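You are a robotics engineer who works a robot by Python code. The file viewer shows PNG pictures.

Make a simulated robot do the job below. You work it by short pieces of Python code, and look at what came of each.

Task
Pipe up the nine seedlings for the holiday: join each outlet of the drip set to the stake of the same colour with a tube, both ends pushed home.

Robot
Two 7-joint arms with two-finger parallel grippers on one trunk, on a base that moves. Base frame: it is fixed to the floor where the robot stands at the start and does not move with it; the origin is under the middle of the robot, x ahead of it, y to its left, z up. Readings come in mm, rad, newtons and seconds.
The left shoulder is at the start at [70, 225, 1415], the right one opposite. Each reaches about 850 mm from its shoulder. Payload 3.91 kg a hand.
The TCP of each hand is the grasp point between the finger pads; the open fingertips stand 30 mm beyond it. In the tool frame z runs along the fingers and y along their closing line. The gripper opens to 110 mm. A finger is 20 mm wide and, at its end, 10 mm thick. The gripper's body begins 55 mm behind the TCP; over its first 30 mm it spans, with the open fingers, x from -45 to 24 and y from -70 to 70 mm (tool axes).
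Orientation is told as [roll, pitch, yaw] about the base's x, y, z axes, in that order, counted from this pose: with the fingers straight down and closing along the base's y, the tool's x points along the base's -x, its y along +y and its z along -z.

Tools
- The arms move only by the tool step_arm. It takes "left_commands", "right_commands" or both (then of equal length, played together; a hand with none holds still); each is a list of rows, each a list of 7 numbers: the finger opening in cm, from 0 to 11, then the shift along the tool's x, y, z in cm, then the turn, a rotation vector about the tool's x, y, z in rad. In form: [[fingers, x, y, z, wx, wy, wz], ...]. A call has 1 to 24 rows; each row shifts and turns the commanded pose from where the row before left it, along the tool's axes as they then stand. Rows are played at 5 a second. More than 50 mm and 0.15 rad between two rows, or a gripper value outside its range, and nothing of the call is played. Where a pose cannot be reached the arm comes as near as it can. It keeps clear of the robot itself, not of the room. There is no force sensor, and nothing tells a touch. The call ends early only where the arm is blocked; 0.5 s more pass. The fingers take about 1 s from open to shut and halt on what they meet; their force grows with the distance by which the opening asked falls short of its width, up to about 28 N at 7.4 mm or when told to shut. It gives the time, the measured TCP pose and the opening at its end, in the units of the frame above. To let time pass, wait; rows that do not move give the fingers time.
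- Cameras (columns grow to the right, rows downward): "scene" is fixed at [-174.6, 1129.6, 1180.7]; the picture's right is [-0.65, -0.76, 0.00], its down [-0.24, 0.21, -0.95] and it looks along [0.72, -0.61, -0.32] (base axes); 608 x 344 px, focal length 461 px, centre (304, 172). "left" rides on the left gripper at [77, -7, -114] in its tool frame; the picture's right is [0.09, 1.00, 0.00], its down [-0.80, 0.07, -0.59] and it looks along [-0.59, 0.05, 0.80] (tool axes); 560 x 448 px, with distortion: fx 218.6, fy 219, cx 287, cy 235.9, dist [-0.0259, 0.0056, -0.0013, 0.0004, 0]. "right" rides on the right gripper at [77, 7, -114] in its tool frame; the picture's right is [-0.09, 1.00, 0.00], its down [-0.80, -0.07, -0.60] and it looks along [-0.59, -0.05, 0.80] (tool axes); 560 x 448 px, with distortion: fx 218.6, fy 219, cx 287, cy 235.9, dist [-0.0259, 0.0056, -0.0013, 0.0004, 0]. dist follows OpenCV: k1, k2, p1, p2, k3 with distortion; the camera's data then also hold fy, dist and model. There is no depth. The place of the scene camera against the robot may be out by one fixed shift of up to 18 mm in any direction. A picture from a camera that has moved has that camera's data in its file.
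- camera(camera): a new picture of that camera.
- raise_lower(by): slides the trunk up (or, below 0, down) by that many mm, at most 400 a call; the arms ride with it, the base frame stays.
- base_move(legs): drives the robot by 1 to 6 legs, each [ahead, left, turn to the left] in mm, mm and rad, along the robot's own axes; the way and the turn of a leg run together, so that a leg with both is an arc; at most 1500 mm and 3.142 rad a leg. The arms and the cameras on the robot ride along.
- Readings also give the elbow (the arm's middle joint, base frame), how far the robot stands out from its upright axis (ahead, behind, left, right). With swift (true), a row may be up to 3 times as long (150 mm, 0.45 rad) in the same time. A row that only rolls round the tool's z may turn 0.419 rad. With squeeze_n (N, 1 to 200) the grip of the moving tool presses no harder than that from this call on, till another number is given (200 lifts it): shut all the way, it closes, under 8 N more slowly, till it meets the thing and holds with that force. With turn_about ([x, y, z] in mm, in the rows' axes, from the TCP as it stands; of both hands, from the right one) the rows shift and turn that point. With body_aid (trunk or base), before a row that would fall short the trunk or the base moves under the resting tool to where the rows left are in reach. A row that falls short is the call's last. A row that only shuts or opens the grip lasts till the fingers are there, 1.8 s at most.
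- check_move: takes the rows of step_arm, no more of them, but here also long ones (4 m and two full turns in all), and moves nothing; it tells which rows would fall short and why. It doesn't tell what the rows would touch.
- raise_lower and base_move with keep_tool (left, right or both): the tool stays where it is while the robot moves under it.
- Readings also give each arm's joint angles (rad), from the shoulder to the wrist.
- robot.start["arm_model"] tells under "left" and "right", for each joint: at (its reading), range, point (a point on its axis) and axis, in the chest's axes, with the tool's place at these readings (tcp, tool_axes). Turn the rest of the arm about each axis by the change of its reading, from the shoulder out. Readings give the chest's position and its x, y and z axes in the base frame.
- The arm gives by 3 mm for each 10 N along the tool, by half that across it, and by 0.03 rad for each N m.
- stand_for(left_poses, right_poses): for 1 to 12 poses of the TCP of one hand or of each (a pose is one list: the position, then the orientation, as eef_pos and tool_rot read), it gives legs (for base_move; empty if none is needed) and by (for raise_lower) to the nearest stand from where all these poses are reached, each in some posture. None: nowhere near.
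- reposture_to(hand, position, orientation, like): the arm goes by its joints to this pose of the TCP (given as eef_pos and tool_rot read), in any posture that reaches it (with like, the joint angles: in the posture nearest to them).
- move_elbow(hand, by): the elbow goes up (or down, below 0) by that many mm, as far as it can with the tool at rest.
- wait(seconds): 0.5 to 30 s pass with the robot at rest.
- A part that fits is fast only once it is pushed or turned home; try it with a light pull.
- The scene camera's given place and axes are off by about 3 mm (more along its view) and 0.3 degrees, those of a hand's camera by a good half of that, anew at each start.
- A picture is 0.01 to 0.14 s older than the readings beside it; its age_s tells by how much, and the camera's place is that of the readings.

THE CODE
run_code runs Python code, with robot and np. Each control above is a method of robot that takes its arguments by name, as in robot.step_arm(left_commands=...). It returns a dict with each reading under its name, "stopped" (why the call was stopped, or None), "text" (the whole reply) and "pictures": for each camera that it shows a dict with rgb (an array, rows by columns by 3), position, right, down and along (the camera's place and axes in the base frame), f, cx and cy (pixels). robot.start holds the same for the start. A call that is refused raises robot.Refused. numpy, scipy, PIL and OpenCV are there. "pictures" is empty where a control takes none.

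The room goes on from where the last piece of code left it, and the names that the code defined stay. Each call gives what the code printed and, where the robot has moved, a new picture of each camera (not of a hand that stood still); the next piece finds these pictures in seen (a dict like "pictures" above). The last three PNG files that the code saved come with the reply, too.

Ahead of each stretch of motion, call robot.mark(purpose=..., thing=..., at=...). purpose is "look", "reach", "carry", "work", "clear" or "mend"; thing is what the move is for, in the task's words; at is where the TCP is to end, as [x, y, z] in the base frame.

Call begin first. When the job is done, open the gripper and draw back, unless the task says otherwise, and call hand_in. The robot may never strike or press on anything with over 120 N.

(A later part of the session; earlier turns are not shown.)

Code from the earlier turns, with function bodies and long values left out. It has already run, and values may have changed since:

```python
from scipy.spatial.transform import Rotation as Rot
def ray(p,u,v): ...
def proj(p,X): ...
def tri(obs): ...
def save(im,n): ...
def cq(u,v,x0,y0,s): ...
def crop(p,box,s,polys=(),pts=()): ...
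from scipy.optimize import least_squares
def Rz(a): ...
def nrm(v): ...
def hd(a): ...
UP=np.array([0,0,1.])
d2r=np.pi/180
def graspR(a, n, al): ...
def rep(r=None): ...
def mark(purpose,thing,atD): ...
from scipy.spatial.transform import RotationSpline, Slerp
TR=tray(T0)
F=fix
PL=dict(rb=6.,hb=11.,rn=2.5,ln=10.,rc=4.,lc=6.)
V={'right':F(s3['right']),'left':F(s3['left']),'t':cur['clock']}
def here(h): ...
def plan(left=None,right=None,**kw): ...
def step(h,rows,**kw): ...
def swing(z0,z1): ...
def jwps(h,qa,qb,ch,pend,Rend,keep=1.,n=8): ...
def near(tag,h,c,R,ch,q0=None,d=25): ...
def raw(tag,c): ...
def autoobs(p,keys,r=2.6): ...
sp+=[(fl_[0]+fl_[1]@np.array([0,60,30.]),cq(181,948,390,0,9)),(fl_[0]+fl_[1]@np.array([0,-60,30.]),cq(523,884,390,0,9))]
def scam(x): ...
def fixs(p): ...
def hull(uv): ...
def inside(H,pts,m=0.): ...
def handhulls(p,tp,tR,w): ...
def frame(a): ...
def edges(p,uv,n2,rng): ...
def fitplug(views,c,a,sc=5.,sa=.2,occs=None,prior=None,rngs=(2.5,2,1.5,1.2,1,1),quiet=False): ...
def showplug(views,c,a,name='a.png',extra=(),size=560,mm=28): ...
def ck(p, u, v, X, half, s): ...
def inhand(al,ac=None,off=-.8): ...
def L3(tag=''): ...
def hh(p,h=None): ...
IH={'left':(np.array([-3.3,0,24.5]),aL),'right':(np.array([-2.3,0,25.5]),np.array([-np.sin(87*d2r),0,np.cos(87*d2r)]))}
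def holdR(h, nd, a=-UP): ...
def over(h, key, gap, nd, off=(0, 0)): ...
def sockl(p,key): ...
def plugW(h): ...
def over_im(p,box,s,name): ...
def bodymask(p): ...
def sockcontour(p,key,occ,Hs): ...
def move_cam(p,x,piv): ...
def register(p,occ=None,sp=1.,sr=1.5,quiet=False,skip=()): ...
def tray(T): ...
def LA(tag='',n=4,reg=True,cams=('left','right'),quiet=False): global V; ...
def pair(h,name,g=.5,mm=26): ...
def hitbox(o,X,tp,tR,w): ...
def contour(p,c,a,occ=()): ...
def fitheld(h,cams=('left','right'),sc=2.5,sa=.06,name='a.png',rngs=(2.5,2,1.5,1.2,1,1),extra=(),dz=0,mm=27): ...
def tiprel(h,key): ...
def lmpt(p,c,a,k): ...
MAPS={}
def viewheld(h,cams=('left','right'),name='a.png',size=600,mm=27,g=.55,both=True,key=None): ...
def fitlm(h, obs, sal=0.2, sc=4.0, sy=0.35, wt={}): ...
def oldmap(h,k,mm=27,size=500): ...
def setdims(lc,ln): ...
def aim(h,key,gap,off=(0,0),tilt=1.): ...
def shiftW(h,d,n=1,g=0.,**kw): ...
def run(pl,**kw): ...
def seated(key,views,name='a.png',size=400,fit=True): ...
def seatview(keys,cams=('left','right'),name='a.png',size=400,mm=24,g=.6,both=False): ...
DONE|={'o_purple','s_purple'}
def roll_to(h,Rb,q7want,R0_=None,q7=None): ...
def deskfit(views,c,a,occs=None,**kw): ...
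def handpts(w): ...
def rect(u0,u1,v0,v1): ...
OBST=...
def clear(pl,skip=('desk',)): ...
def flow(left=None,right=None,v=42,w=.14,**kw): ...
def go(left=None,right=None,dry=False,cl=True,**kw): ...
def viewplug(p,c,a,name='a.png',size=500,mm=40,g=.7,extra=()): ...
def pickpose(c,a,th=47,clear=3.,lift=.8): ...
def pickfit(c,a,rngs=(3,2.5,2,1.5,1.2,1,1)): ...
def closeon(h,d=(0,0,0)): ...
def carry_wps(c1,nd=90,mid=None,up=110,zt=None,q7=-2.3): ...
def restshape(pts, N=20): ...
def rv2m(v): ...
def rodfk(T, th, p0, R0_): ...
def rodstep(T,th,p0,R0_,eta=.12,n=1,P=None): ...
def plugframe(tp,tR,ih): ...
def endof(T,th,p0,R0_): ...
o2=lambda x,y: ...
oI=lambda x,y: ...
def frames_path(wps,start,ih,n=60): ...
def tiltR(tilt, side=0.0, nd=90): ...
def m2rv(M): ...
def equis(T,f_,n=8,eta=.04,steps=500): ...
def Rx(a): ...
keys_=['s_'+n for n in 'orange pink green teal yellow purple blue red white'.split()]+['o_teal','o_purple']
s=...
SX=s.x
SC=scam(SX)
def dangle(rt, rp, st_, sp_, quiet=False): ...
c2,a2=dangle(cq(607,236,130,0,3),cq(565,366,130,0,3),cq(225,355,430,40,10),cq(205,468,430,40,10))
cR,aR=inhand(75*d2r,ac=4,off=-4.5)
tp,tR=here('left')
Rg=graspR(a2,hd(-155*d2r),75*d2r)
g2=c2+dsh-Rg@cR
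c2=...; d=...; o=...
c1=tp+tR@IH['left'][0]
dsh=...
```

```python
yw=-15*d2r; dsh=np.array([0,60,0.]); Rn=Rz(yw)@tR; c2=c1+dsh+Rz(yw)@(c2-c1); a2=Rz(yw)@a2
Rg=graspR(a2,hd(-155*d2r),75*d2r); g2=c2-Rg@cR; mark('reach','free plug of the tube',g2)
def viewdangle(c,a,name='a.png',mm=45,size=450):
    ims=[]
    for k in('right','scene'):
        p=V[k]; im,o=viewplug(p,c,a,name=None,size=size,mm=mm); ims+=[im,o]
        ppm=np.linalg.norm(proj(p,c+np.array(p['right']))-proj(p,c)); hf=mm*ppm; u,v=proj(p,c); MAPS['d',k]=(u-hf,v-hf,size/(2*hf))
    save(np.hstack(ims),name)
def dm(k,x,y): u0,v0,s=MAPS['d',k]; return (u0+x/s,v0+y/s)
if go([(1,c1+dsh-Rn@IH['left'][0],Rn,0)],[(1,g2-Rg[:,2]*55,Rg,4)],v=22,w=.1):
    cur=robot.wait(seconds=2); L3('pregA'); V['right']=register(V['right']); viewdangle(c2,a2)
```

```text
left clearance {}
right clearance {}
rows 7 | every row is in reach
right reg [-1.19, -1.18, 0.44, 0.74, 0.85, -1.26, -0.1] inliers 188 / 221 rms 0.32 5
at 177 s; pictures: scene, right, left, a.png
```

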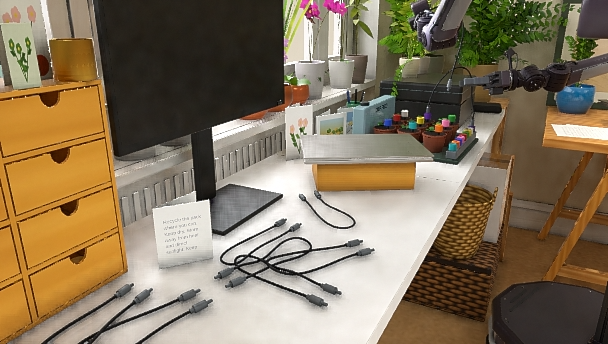

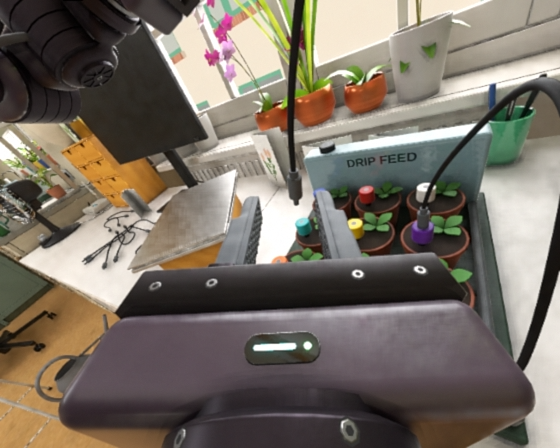

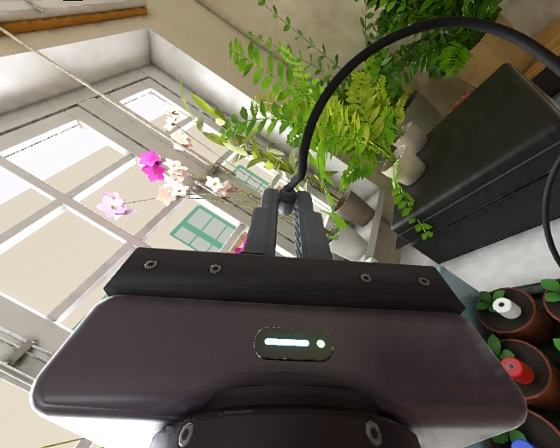

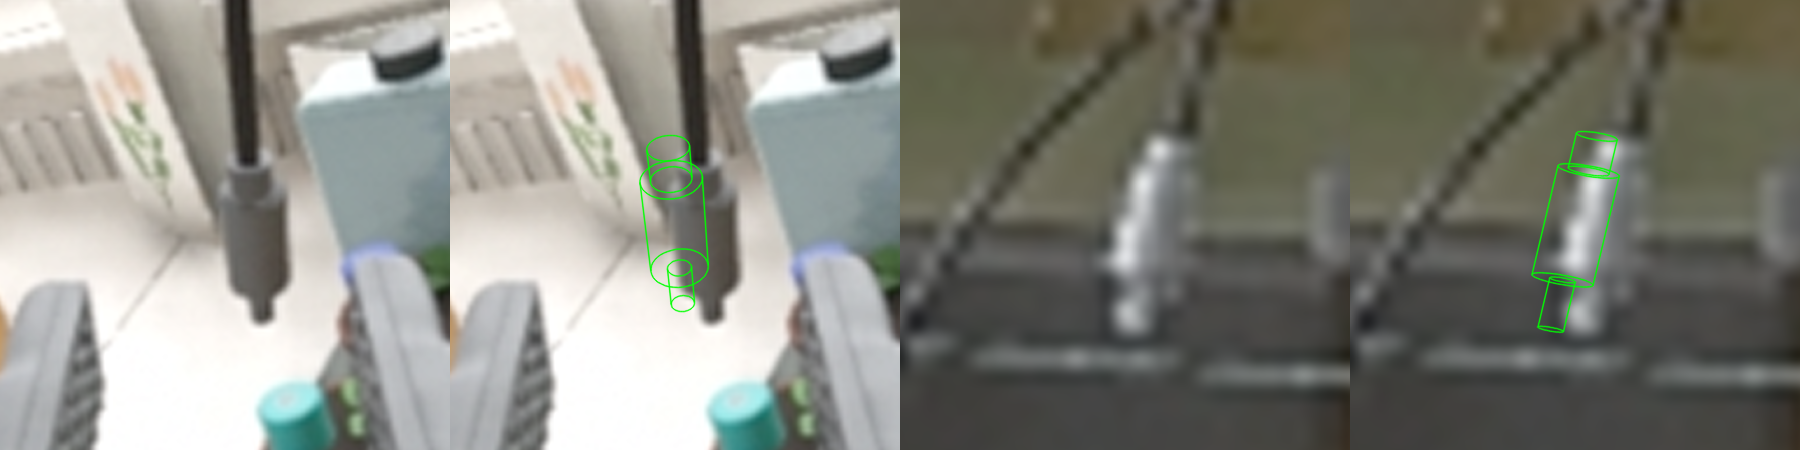

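```python
c2,a2=dangle(dm('right',249,163),dm('right',262,319),dm('scene',280,138),dm('scene',234,335))
def takeright(c2,a2,nd,al=75):
    global cR,aR
    cR,aR=inhand(al*d2r,ac=4,off=-4.5); Rg=graspR(a2,hd(nd*d2r),al*d2r); g2=c2-Rg@cR
    run(plan(right=[(.55,g2-Rg[:,2]*22,Rg,3.2),(1,g2,Rg,2.6)],v=16)); L3('atg'); p=V['right']
    c,a=fitplug([p],c2,a2,sc=2,sa=.06,occs=[dict(hand=(p['tp'],p['tR'],p['w']),hulls=hh(p))],rngs=(3,2.5,2,1.5,1.2,1,1)); viewdangle(c,a,mm=30,size=400)
    IH['right']=(p['tR'].T@(c-p['tp']),p['tR'].T@a); print('in tool',IH['right'][0],np.round(IH['right'][1],3).tolist(),'want',cR); return c,a
c2,a2=takeright(c2,a2,-155)
```

```text
ends [ 549.  -452.1  975.6] [ 552.1 -440.3  938.2] [0.2, 0.2] [0.5, 0.5]
plug [ 550.9 -446.9  959.5] [ 0.093  0.311 -0.946] sd [0.41, 0.27, 0.28] [0.008, 0.008] bias [-0.03, 0.06] n [79, 61] rms 0.43
off right [ 3.6  1.1 -2. ] 0.01
plug [ 550.1 -446.1  962.1] [ 0.118  0.32  -0.94 ] sd [1.25, 0.97, 0.92] [0.01, 0.007] bias [-0.13] n [84] rms 0.66
in tool [-0.6 -1.6 20.1] [-0.958, 0.008, 0.286] want [-4.   0.  23.8]
at 179 s; pictures: scene, right, a.png
```

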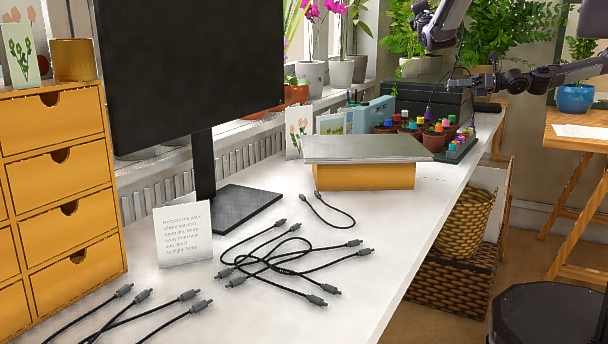

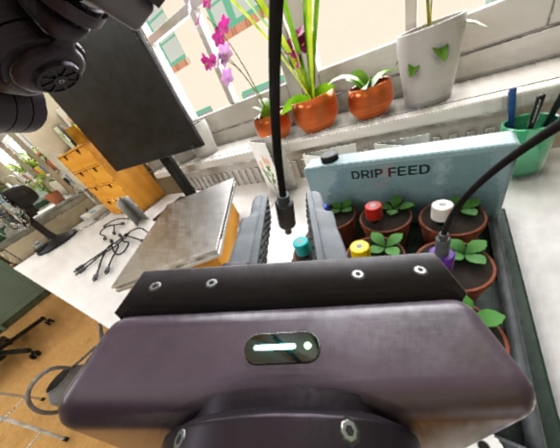

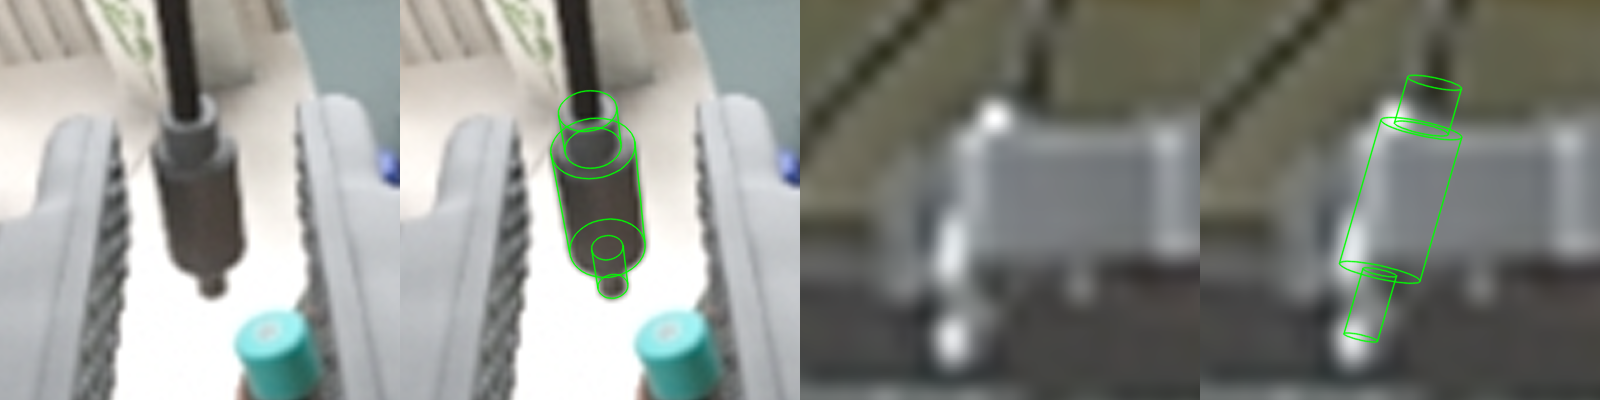

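```python
step('right',[[2.6,.2,-.15,0,0,0,0],[0,0,0,0,0,0,0]]); print(cur['right_gripper_width']); IH['right']=(np.array([-4.4,0,23.1]),nrm([-.962,0,.27]))
pS,RS=over('left','s_white',14,90); pO,RO=over('right','o_white',40,178)
mark('carry','tube to the white stake',pS)
Rmid=Slerp([0,1],Rot.from_matrix([here('left')[1],RS]))(.75).as_matrix()
if go([(.55,pS+[-5,50,120],Rmid,0),(1,pS,RS,0)],[(.55,pO+[0,55,45],None,0),(1,pO,RO,0)],v=30,w=.11):
    rep(); LA('overA'); tiprel('left','s_white'); viewheld('left',name='a.png',size=500,key='s_white'); viewheld('right',name='b.png',size=500)
```

```text
11.7
left clearance {'pots': '16@18', 'tank': '3@18'}
right clearance {'pots': '35@16'}
rows 18 | every row is in reach
left [ 722.6 -528.8  889.8] z [-0.   -0.79 -0.61] w 11.5 q [1.297, 0.426, -2.059, 0.855, -0.054, 0.607, -1.848] el [ 501.1 -179.6 1214.7]
right [ 467.9 -575.1  865.9] z [ 0.96 -0.04 -0.27] w 11.7 q [-0.01, 0.548, -1.079, 1.73, 0.665, -0.176, -2.728] el [   0.3 -730.2 1036.6]
base [61.056, -365.845, -0.381] chest z 1301.2 stopped None t 184.8
left reg [0.17, 0.25, -0.26, -2.18, 2.75, -0.36, -0.11] inliers 238 / 256 rms 0.26 7
right reg [-1.11, -0.43, -2.04, 3.8, -0.17, 0.07, -0.32] inliers 458 / 538 rms 0.35 14
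left tip - s_white [1.24, 2.03, 13.86] tilt [-0.0, 0.003]
at 185 s; pictures: scene, right, left, a.png, b.png
```

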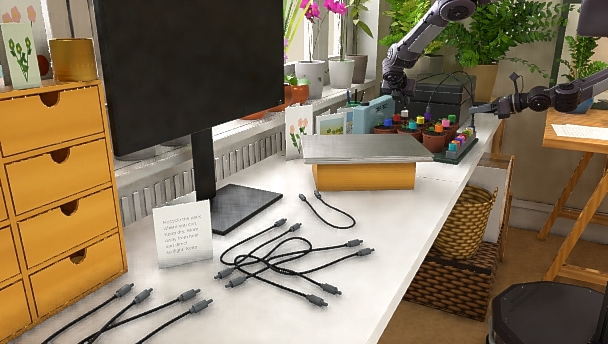

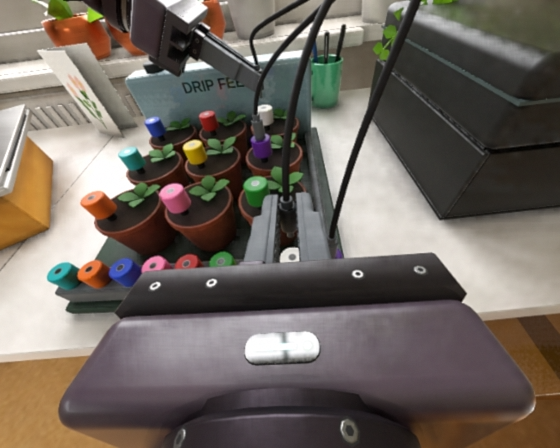

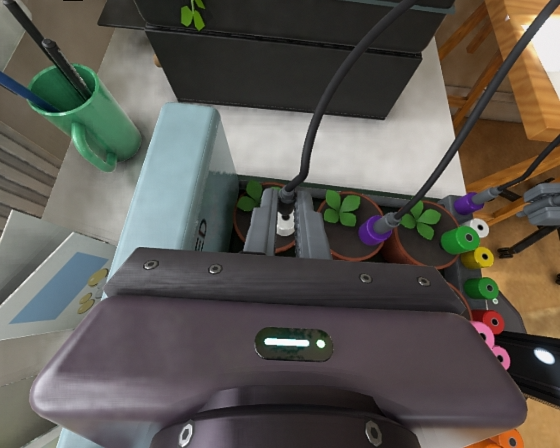

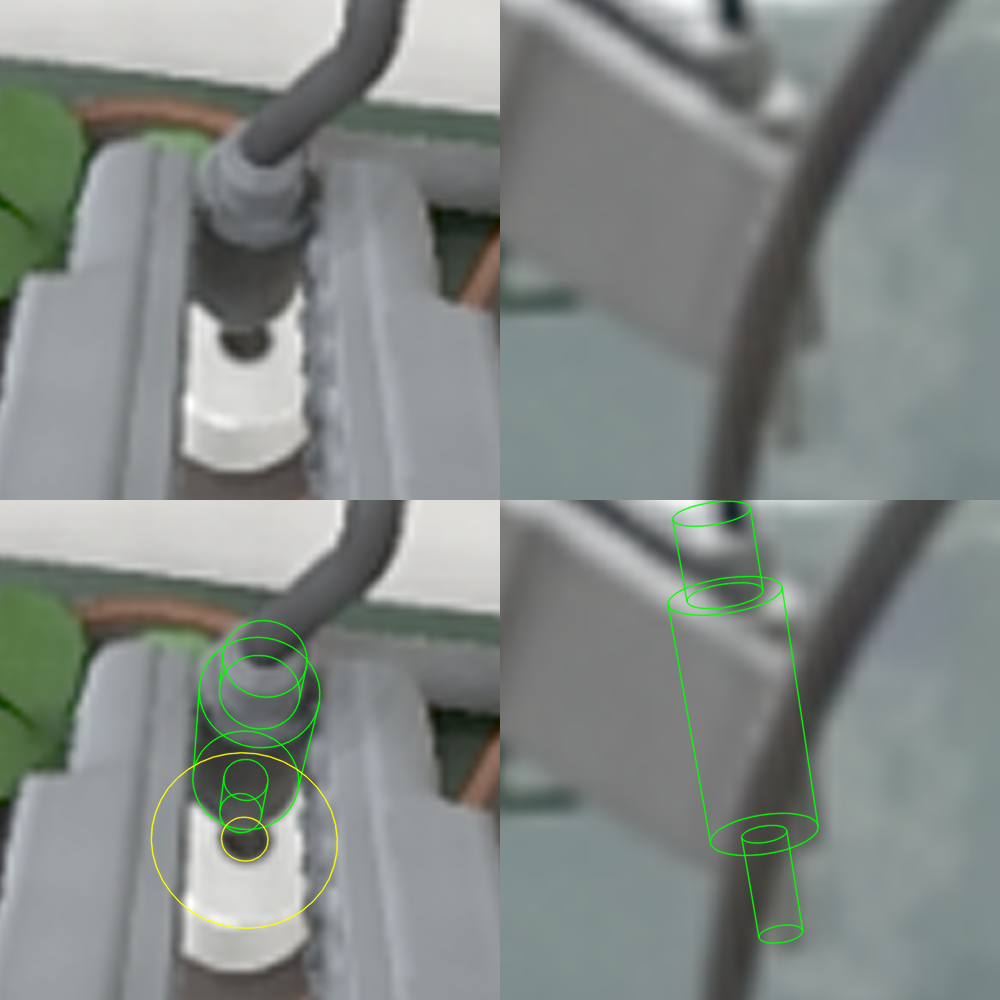

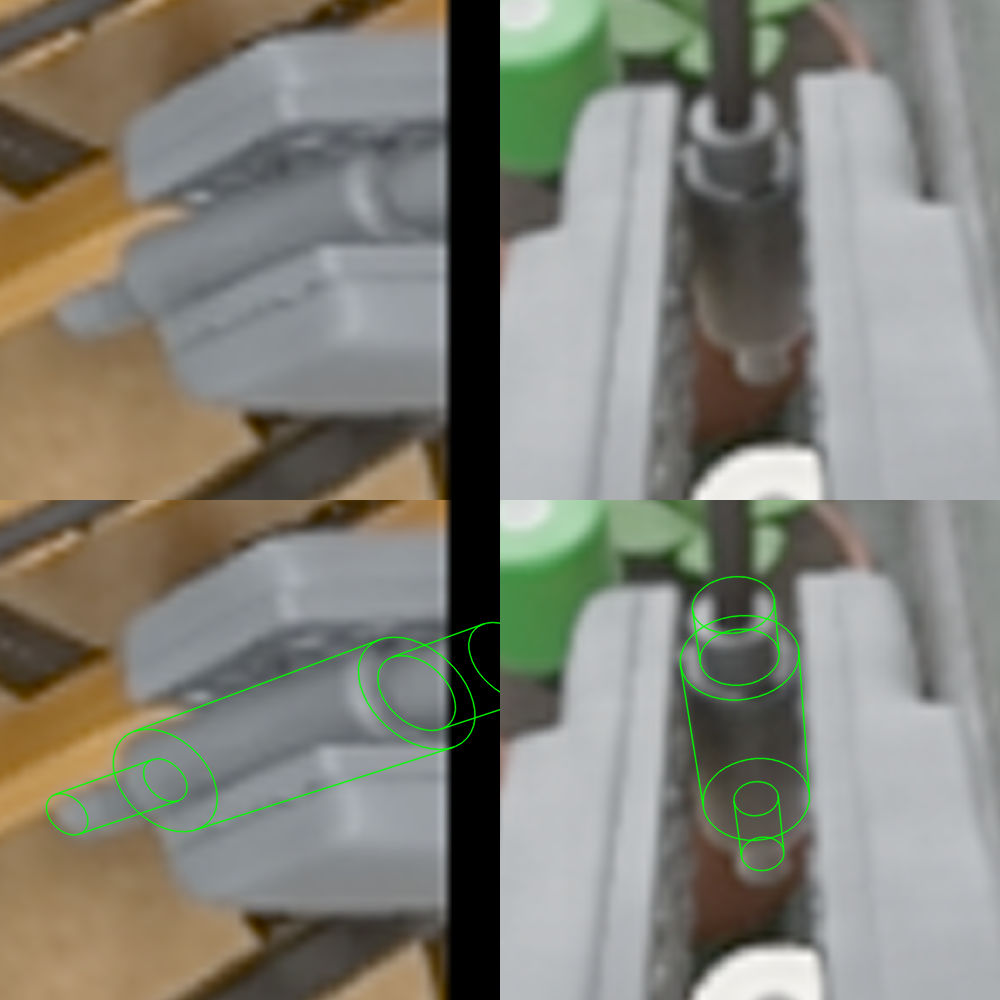

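```python
a_=F(raw('holdI1','left')); b_=F(raw('holdI2','left')); c_=F(raw('holdA','right'))
print('front right top',tri([(a_,136,110),(b_,156,151),(V['left'],217,108),(c_,398,109)]))
print('front left top',tri([(a_,75,323),(c_,250,108)]))
print('cap',tri([(a_,53,280),(c_,272,99)]))
p=V['left']; print('body corners',[p['tp']+p['tR']@np.array(x) for x in([-22,-65,-58],[-22,-62,-118])])
```

```text
front right top (array([ 781.9, -625.4,  877.7]), [0.4, 0.5, 0.1, 0.4])
front left top (array([ 790.9, -338.3,  875.2]), [2.4, 2.4])
cap (array([ 818.8, -382.2,  884. ]), [0.4, 0.4])
body corners [array([ 787.9, -468.9,  908.2]), array([ 785. , -421.2,  944.7])]
at 185 s; pictures: none, as the robot has not moved
```

```python
OBST['tank']=([(782,-626),(794,-325),(850,-327),(838,-628)],735,878)
fitlm('left',{'left':dict(tube=(258,168),bot=(243,330)),'right':dict(tube=(232,28),tip=(288,449))},sal=.15)
fitlm('right',{'left':dict(ring=(358,200),bot=(126,280),tip=(57,320)),'right':dict(tube=(234,131),ring=(238,198),bot=(256,352),tip=(262,384))},sal=.15)
tiprel('left','s_white')
def aim(h,key,gap,off=(0,0),yaw=0.):
    tp,tR=here(h); c,a=IH[h]; R=Rz(yaw*d2r)@Rot.from_rotvec(swing(tR@a,-UP)).as_matrix()@tR
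    tip=TR[key]+np.array([off[0],off[1],gap]); return tip-R@(c+a*(PL['hb']+PL['ln'])),R
def mouth(h,key,yaw=0.,gap=2.5,size=450):
    mark('work','plug into the %s %s'%(key[2:],'stake' if key[0]=='s' else 'outlet'),aim(h,key,-10)[0])
    p_,R=aim(h,key,gap,yaw=yaw); run(plan(**{h:[(1,p_,R,0)]},v=12,w=.06,ramp=1))
    LA('mouth',n=3,quiet=True); t=tiprel(h,key); viewheld(h,size=size,key=key); return t
mouth('left','s_white',yaw=12)
```

```text
left in hand [-0.2 -0.  30.8] alpha 55.7 ay 0.015 shoulder beyond pad 3.7 res [0.2, 0.1, -0.3, -0.5, -0.1, 0.0, -0.6, 0.1]
right in hand [-5.5 -0.1 22.7] alpha 77.4 ay -0.001 shoulder beyond pad 5.4 res [0.3, 1.6, -0.3, 2.3, 0.1, 0.6, 0.1, -0.7, 0.7, 0.4, 0.6, -0.2, 0.2, -0.1]
left tip - s_white [0.93, 2.22, 12.93] tilt [-0.015, 0.054]
left tip - s_white [-0.73, -0.21, 3.54] tilt [0.0, -0.002]
at 186 s; pictures: scene, left, a.png
```

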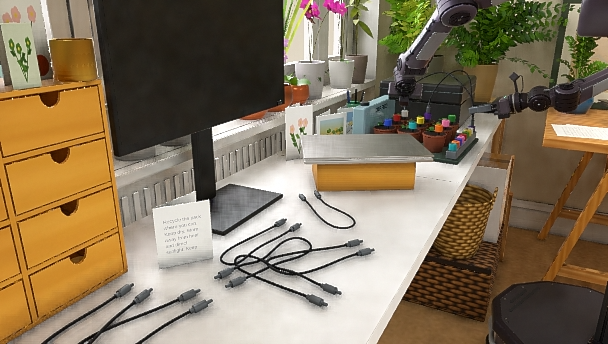

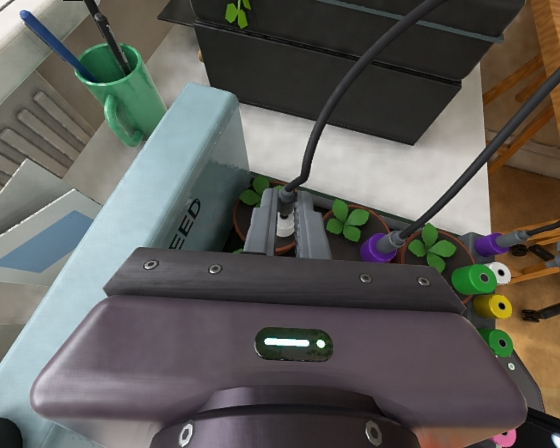

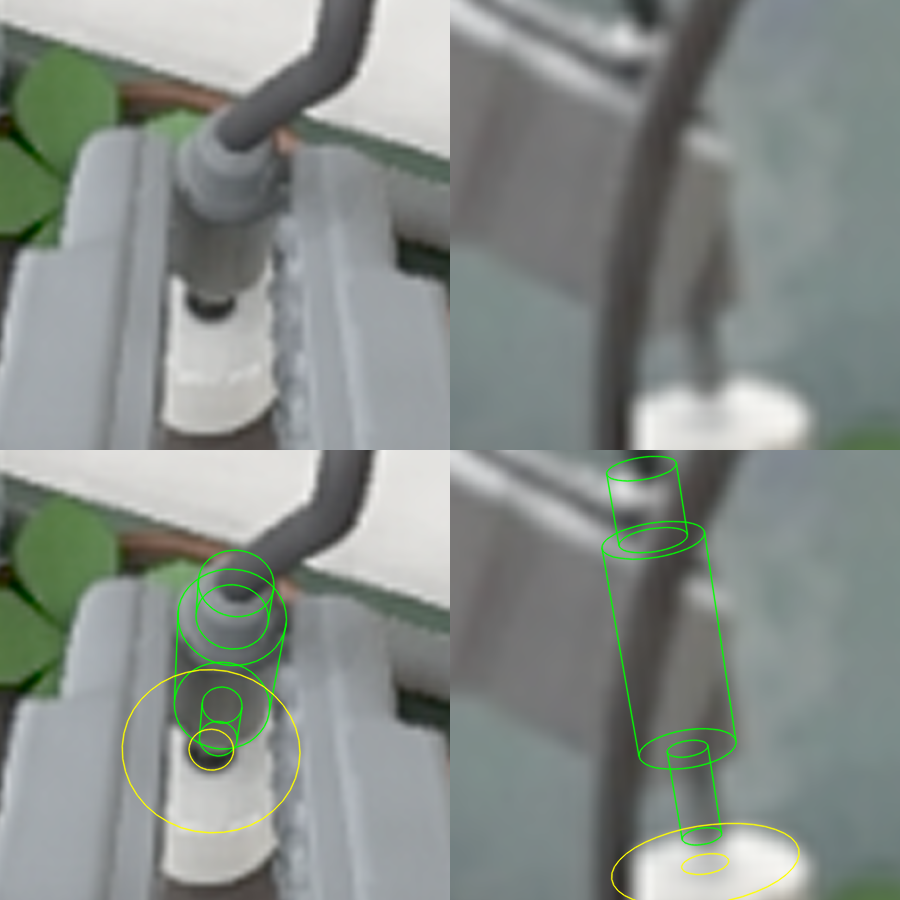

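```python
def push(h,key,corr=(0,0),depth=23.,rest=11.,size=450):
    tp,tR=here(h); c,a=plugW(h); t=c+a*21-TR[key]
    ds=[np.array([-t[0]+corr[0],-t[1]+corr[1],-max(t[2]-1.5,0)])]; z=t[2]+ds[0][2]
    ds+=[np.array([0,0,-3.])]+[np.array([0,0,(-depth-z+3)/4])]*4+[np.zeros(3)]*2+[np.array([0,0,(depth-rest)/2])]*2
    step(h,[[0,*(tR.T@d/10),0,0,0] for d in ds]); LA('pushed',n=3,quiet=True); t=tiprel(h,key); print('width',cur[h+'_gripper_width']); viewheld(h,size=size,key=key); return t
push('left','s_white')
```

```text
left tip - s_white [-0.06, 0.31, -10.31] tilt [-0.002, -0.002]
width 11.5
at 188 s; pictures: scene, left, a.png
```

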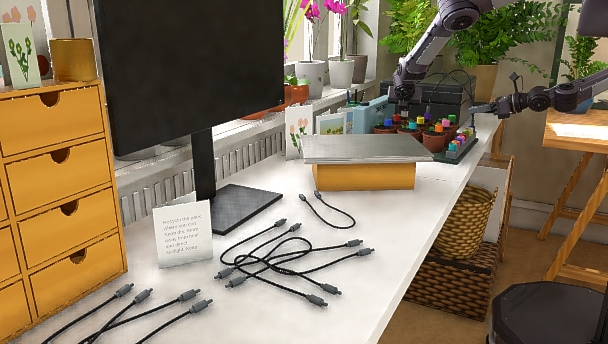

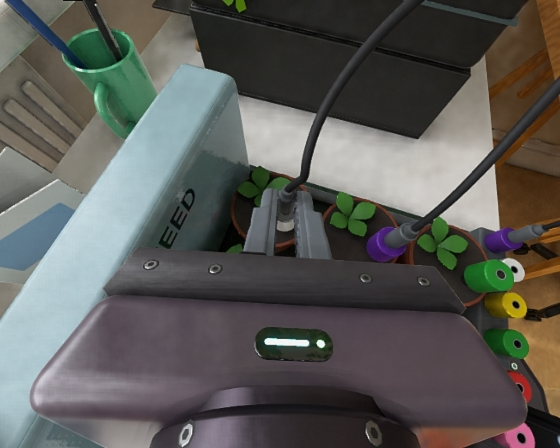

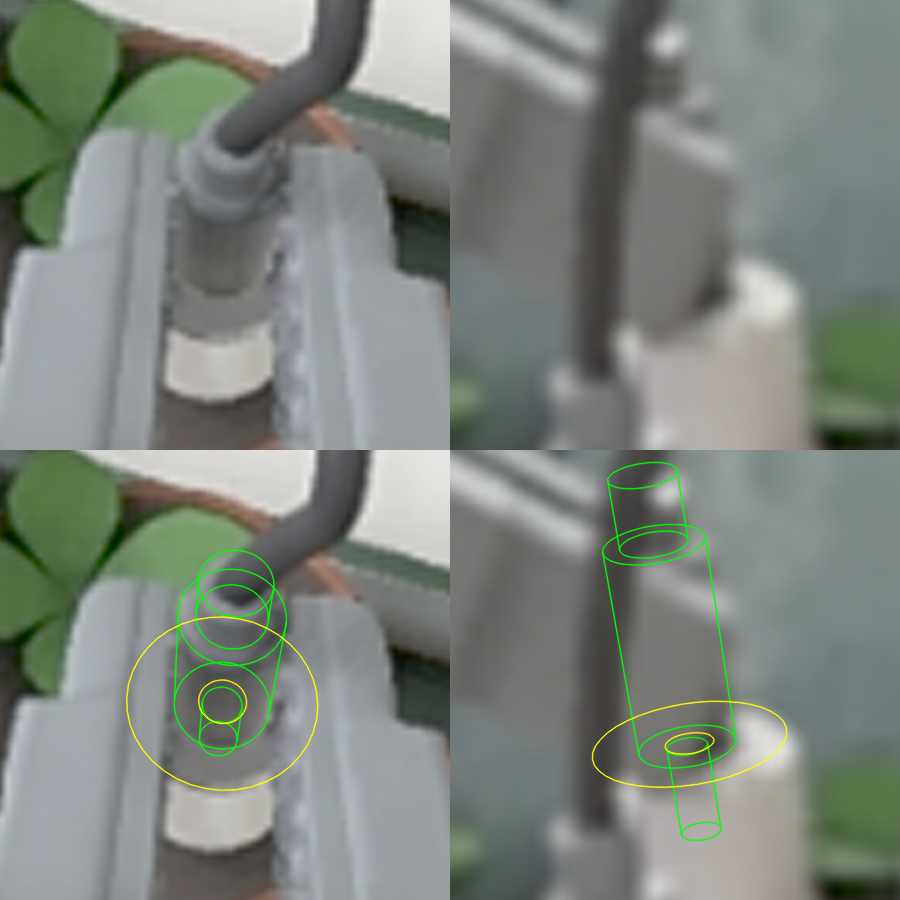

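```python
def release_left(key_o,view,nd=90,gap=8,size=500,Rv=None):
    tp,tR=here('left'); mark('clear','plug in the %s stake'%key_o[2:],view); step('left',[[2.6,0,0,0,0,0,0]])
    p_,R=aim('right',key_o,gap); mark('carry','tube to the %s outlet'%key_o[2:],p_)
    ok=go([(.45,tp-tR[:,2]*48+[0,0,10],tR,2.8),(1,view,holdR('left',nd) if Rv is None else Rv,3)],[(.2,None,None,0),(1,p_,R,0)],v=28,w=.08,cl=False)
    LA('over_o',n=3,quiet=True); tiprel('right',key_o); viewheld('right',size=size,key=key_o)
DONE.add('s_white'); release_left('o_white',[600,-455,930])
```

```text
rows 9 | every row is in reach
right tip - o_white [-1.41, 0.57, 6.27] tilt [0.001, 0.002]
at 192 s; pictures: scene, right, left, a.png
```

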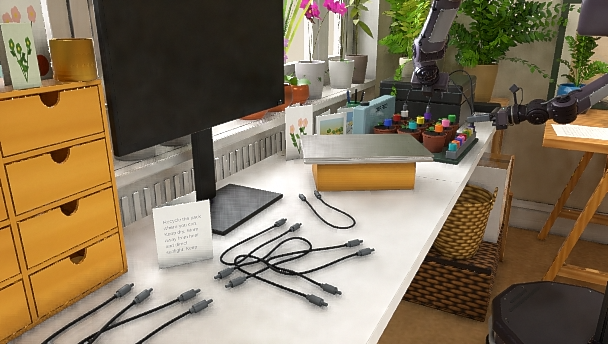

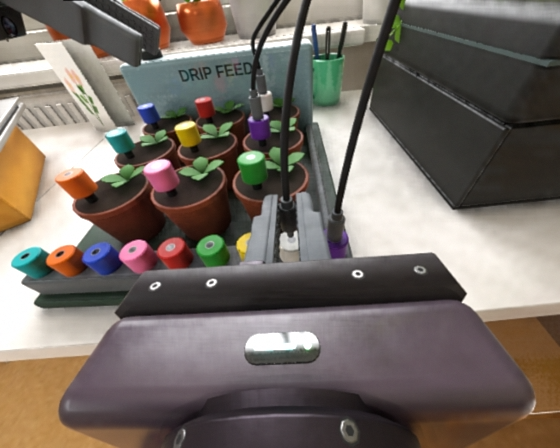

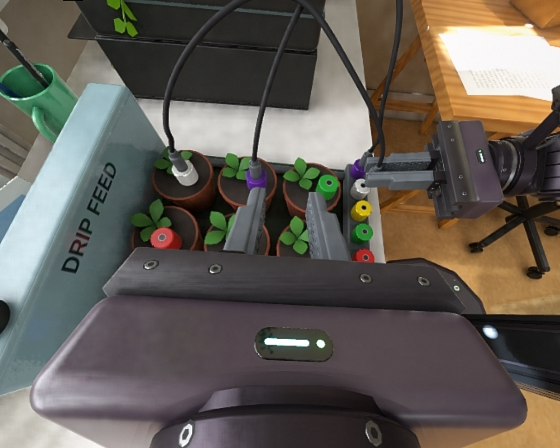

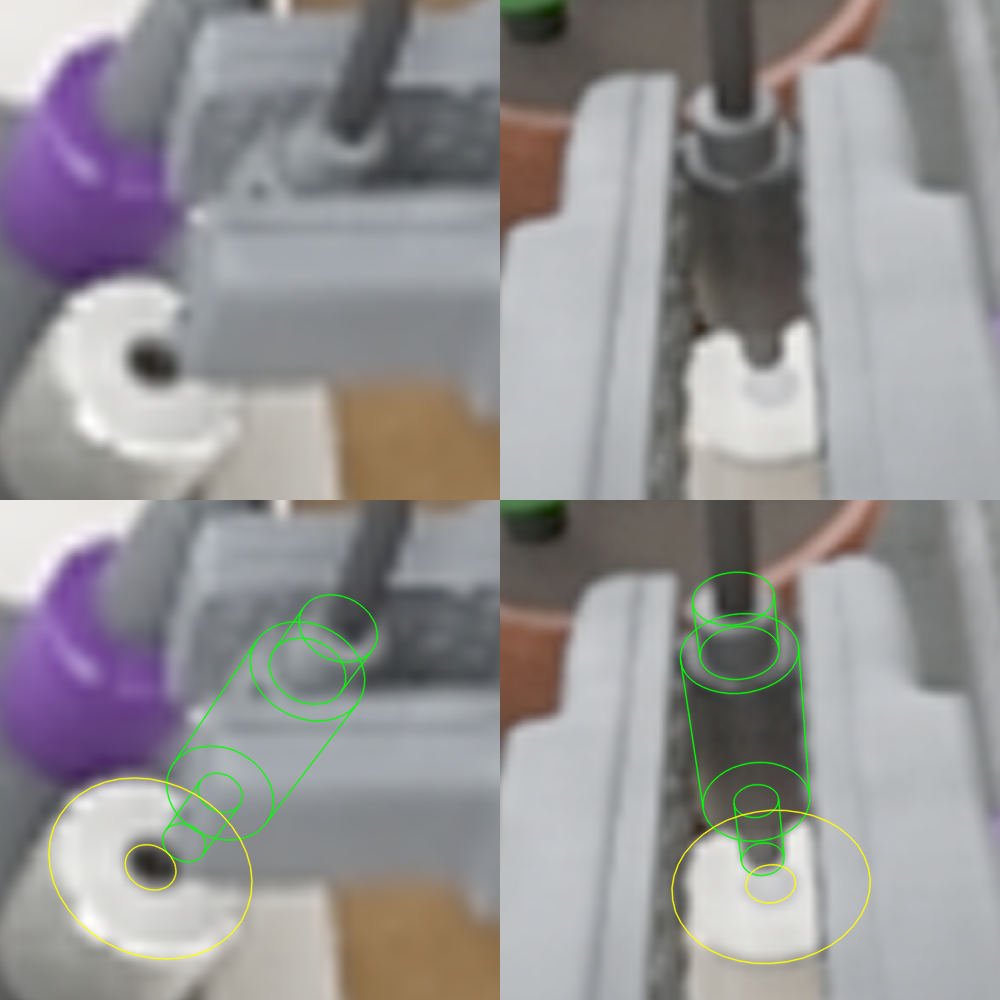

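```python
fitlm('right',{'left':dict(tube=(342,142)),'right':dict(tube=(234,119),ring=(238,186),tip=(262,367))},sal=.03,sc=1.)
tiprel('right','o_white'); mark('work','plug into the white outlet',aim('right','o_white',-10)[0])
push('right','o_white',depth=22,rest=10.5)
```

```text
right in hand [-4.8 -0.3 22. ] alpha 75.6 ay -0.001 shoulder beyond pad 4.4 res [-0.2, -0.1, -0.2, -0.5, 0.5, 0.6, 0.0, 0.0]
right tip - o_white [-1.26, 0.71, 7.05] tilt [0.031, 0.001]
right tip - o_white [0.42, 0.19, -10.42] tilt [0.031, -0.001]
width 11.7
at 194 s; pictures: scene, right, a.png
```

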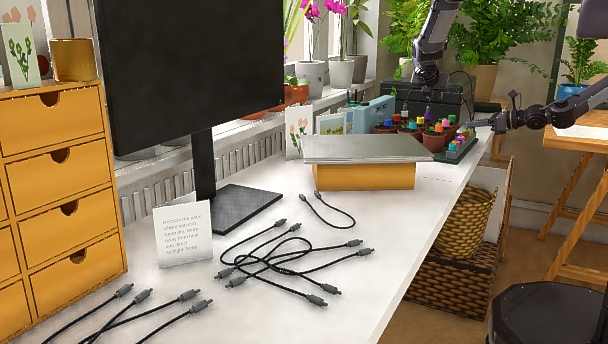

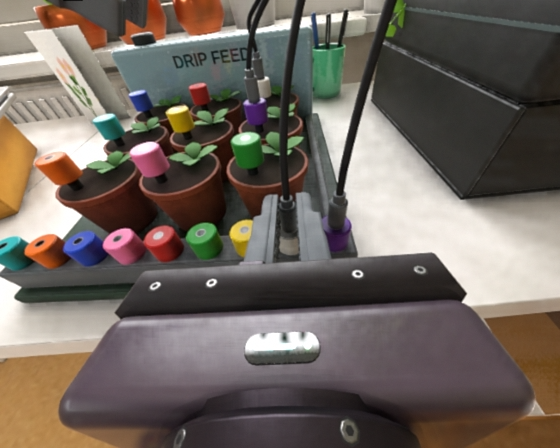

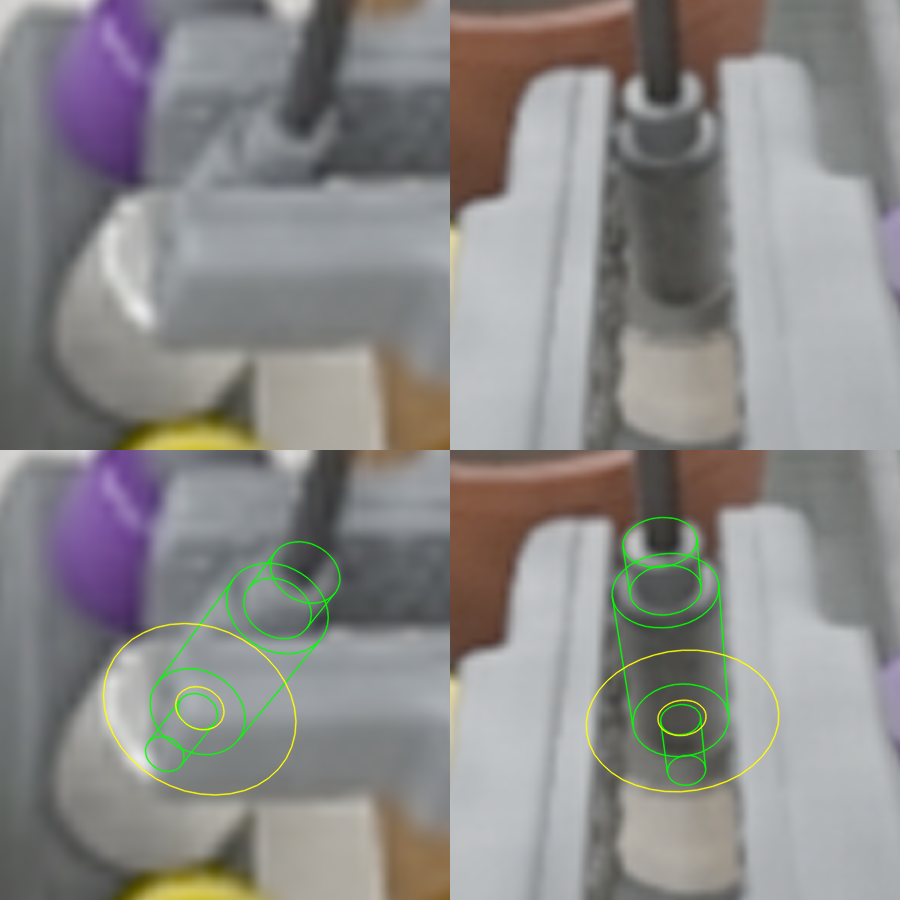

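```python
import inspect
rep()
```

```text
left [ 601.  -453.3  929.9] z [ 0.   -0.83 -0.56] w 29.7 q [1.428, 0.925, -2.11, 1.658, -0.047, 0.3, -1.991] el [ 474.9  -39.  1259.2]
right [ 471.  -573.3  815.2] z [ 0.98 -0.04 -0.22] w 11.7 q [0.0, 0.456, -1.094, 1.501, 0.691, 0.005, -2.672] el [   7.7 -706.5 1019.7]
base [61.149, -365.882, -0.381] chest z 1295.5 stopped None t 193.9
at 194 s; pictures: none, as the robot has not moved
```

```python
import types
names=[n for n,v in globals().items() if isinstance(v,types.FunctionType)]
print(names)
tot=''
for n in names:
    try: tot+=inspect.getsource(globals()[n])
    except Exception as e: tot+='# '+n+' nosrc\n'
print(len(tot))
print(tot[:15000])
```

```text
dent variables. Defaults to no
           bounds. Each array must match the size of `x0` or be a scalar,
           in the latter case a bound will be the same for all variables.
           Use ``np.inf`` with an appropriate sign to disable bounds on all
           or some variables.

    method : {'trf', 'dogbox', 'lm'}, optional
        Algorithm to perform minimization.

        * 'trf' : Trust Region Reflective algorithm, particularly suitable
          for large sparse problems with bounds. Generally robust method.
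        * 'dogbox' : dogleg algorithm with rectangular trust regions,
          typical use case is small problems with bounds. Not recommended
          for problems with rank-deficient Jacobian.
        * 'lm' : Levenberg-Marquardt algorithm as implemented in MINPACK.
          Doesn't handle bounds and sparse Jacobians. Usually the most
          efficient method for small unconstrained problems.

        Default is 'trf'. See Notes for more information.
    ftol : float or None, optional
        Tolerance for termination by the change of the cost function. Default
        is 1e-8. The optimization process is stopped when ``dF < ftol * F``,
        and there was an adequate agreement between a local quadratic model and
        the true model in the last step.

        If None and 'method' is not 'lm', the termination by this condition is
        disabled. If 'method' is 'lm', this tolerance must be higher than
        machine epsilon.
    xtol : float or None, optional
        Tolerance for termination by the change of the independent variables.
        Default is 1e-8. The exact condition depends on the `method` used:

        * For 'trf' and 'dogbox' : ``norm(dx) < xtol * (xtol + norm(x))``.
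        * For 'lm' : ``Delta < xtol * norm(xs)``, where ``Delta`` is
          a trust-region radius and ``xs`` is the value of ``x``
          scaled according to `x_scale` parameter (see below).

        If None and 'method' is not 'lm', the termination by this condition is
        disabled. If 'method' is 'lm', this tolerance must be higher than
        machine epsilon.
    gtol : float or None, optional
        Tolerance for termination by the norm of the gradient. Default is 1e-8.
        The exact condition depends on a `method` used:

        * For 'trf' : ``norm(g_scaled, ord=np.inf) < gtol``, where
          ``g_scaled`` is the value of the gradient scaled to account for
          the presence of the bounds [STIR]_.
        * For 'dogbox' : ``norm(g_free, ord=np.inf) < gtol``, where
          ``g_free`` is the gradient with respect to the variables which
          are not in the optimal state on the boundary.
        * For 'lm' : the maximum absolute value of the cosine of angles
          between columns of the Jacobian and the residual vector is less
          than `gtol`, or the residual vector is zero.

        If None and 'method' is not 'lm', the termination by this condition is
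        disabled. If 'method' is 'lm', this tolerance must be higher than
        machine epsilon.
    x_scale : {None, array_like, 'jac'}, optional
        Characteristic scale of each variable. Setting `x_scale` is equivalent
        to reformulating the problem in scaled variables ``xs = x / x_scale``.
        An alternative view is that the size of a trust region along jth
        dimension is proportional to ``x_scale[j]``. Improved convergence may
        be achieved by setting `x_scale` such that a step of a given size
        along any of the scaled variables has a similar effect on the cost
        function. If set to 'jac', the scale is iteratively updated using the
        inverse norms of the columns of the Jacobian matrix (as described in
        [JJMore]_). The default scaling for each method (i.e.
        if ``x_scale is None``) is as follows:

        * For 'trf'    : ``x_scale == 1``
        * For 'dogbox' : ``x_scale == 1``
        * For 'lm'     : ``x_scale == 'jac'``

        .. versionchanged:: 1.16.0
            The default keyword value is changed from 1 to None to indicate that
            a default approach to scaling is used.
            For the 'lm' method the default scaling is changed from 1 to 'jac'.
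            This has been found to give better performance, and is the same
            scaling as performed by ``leastsq``.

    loss : str or callable, optional
        Determines the loss function. The following keyword values are allowed:

        * 'linear' (default) : ``rho(z) = z``. Gives a standard
          least-squares problem.
        * 'soft_l1' : ``rho(z) = 2 * ((1 + z)**0.5 - 1)``. The smooth
          approximation of l1 (absolute value) loss. Usually a good
          choice for robust least squares.
        * 'huber' : ``rho(z) = z if z <= 1 else 2*z**0.5 - 1``. Works
          similarly to 'soft_l1'.
        * 'cauchy' : ``rho(z) = ln(1 + z)``. Severely weakens outliers
          influence, but may cause difficulties in optimization process.
        * 'arctan' : ``rho(z) = arctan(z)``. Limits a maximum loss on
          a single residual, has properties similar to 'cauchy'.

        If callable, it must take a 1-D ndarray ``z=f**2`` and return an
        array_like with shape (3, m) where row 0 contains function values,
        row 1 contains first derivatives and row 2 contains second
        derivatives. Method 'lm' supports only 'linear' loss.
    f_scale : float, optional
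        Value of soft margin between inlier and outlier residuals, default
        is 1.0. The loss function is evaluated as follows
        ``rho_(f**2) = C**2 * rho(f**2 / C**2)``, where ``C`` is `f_scale`,
        and ``rho`` is determined by `loss` parameter. This parameter has
        no effect with ``loss='linear'``, but for other `loss` values it is
        of crucial importance.
    max_nfev : None or int, optional
        For all methods this parameter controls the maximum number of function
        evaluations used by each method, separate to those used in numerical
        approximation of the jacobian.
        If None (default), the value is chosen automatically as 100 * n.

        .. versionchanged:: 1.16.0
            The default for the 'lm' method is changed to 100 * n, for both a callable
            and a numerically estimated jacobian. Previously the default when using an
            estimated jacobian was 100 * n * (n + 1), because the method included
            evaluations used in the estimation.

    diff_step : None or array_like, optional
        Determines the relative step size for the finite difference
        approximation of the Jacobian. The actual step is computed as
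        ``x * diff_step``. If None (default), then `diff_step` is taken to be
        a conventional "optimal" power of machine epsilon for the finite
        difference scheme used [NR]_.
    tr_solver : {None, 'exact', 'lsmr'}, optional
        Method for solving trust-region subproblems, relevant only for 'trf'
        and 'dogbox' methods.

        * 'exact' is suitable for not very large problems with dense
          Jacobian matrices. The computational complexity per iteration is
          comparable to a singular value decomposition of the Jacobian
          matrix.
        * 'lsmr' is suitable for problems with sparse and large Jacobian
          matrices. It uses the iterative procedure
          `scipy.sparse.linalg.lsmr` for finding a solution of a linear
          least-squares problem and only requires matrix-vector product
          evaluations.

        If None (default), the solver is chosen based on the type of Jacobian
        returned on the first iteration.
    tr_options : dict, optional
        Keyword options passed to trust-region solver.

        * ``tr_solver='exact'``: `tr_options` are ignored.
        * ``tr_solver='lsmr'``: options for `scipy.sparse.linalg.lsmr`.
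          Additionally,  ``method='trf'`` supports  'regularize' option
          (bool, default is True), which adds a regularization term to the
at 194 s; pictures: none, as the robot has not moved
```

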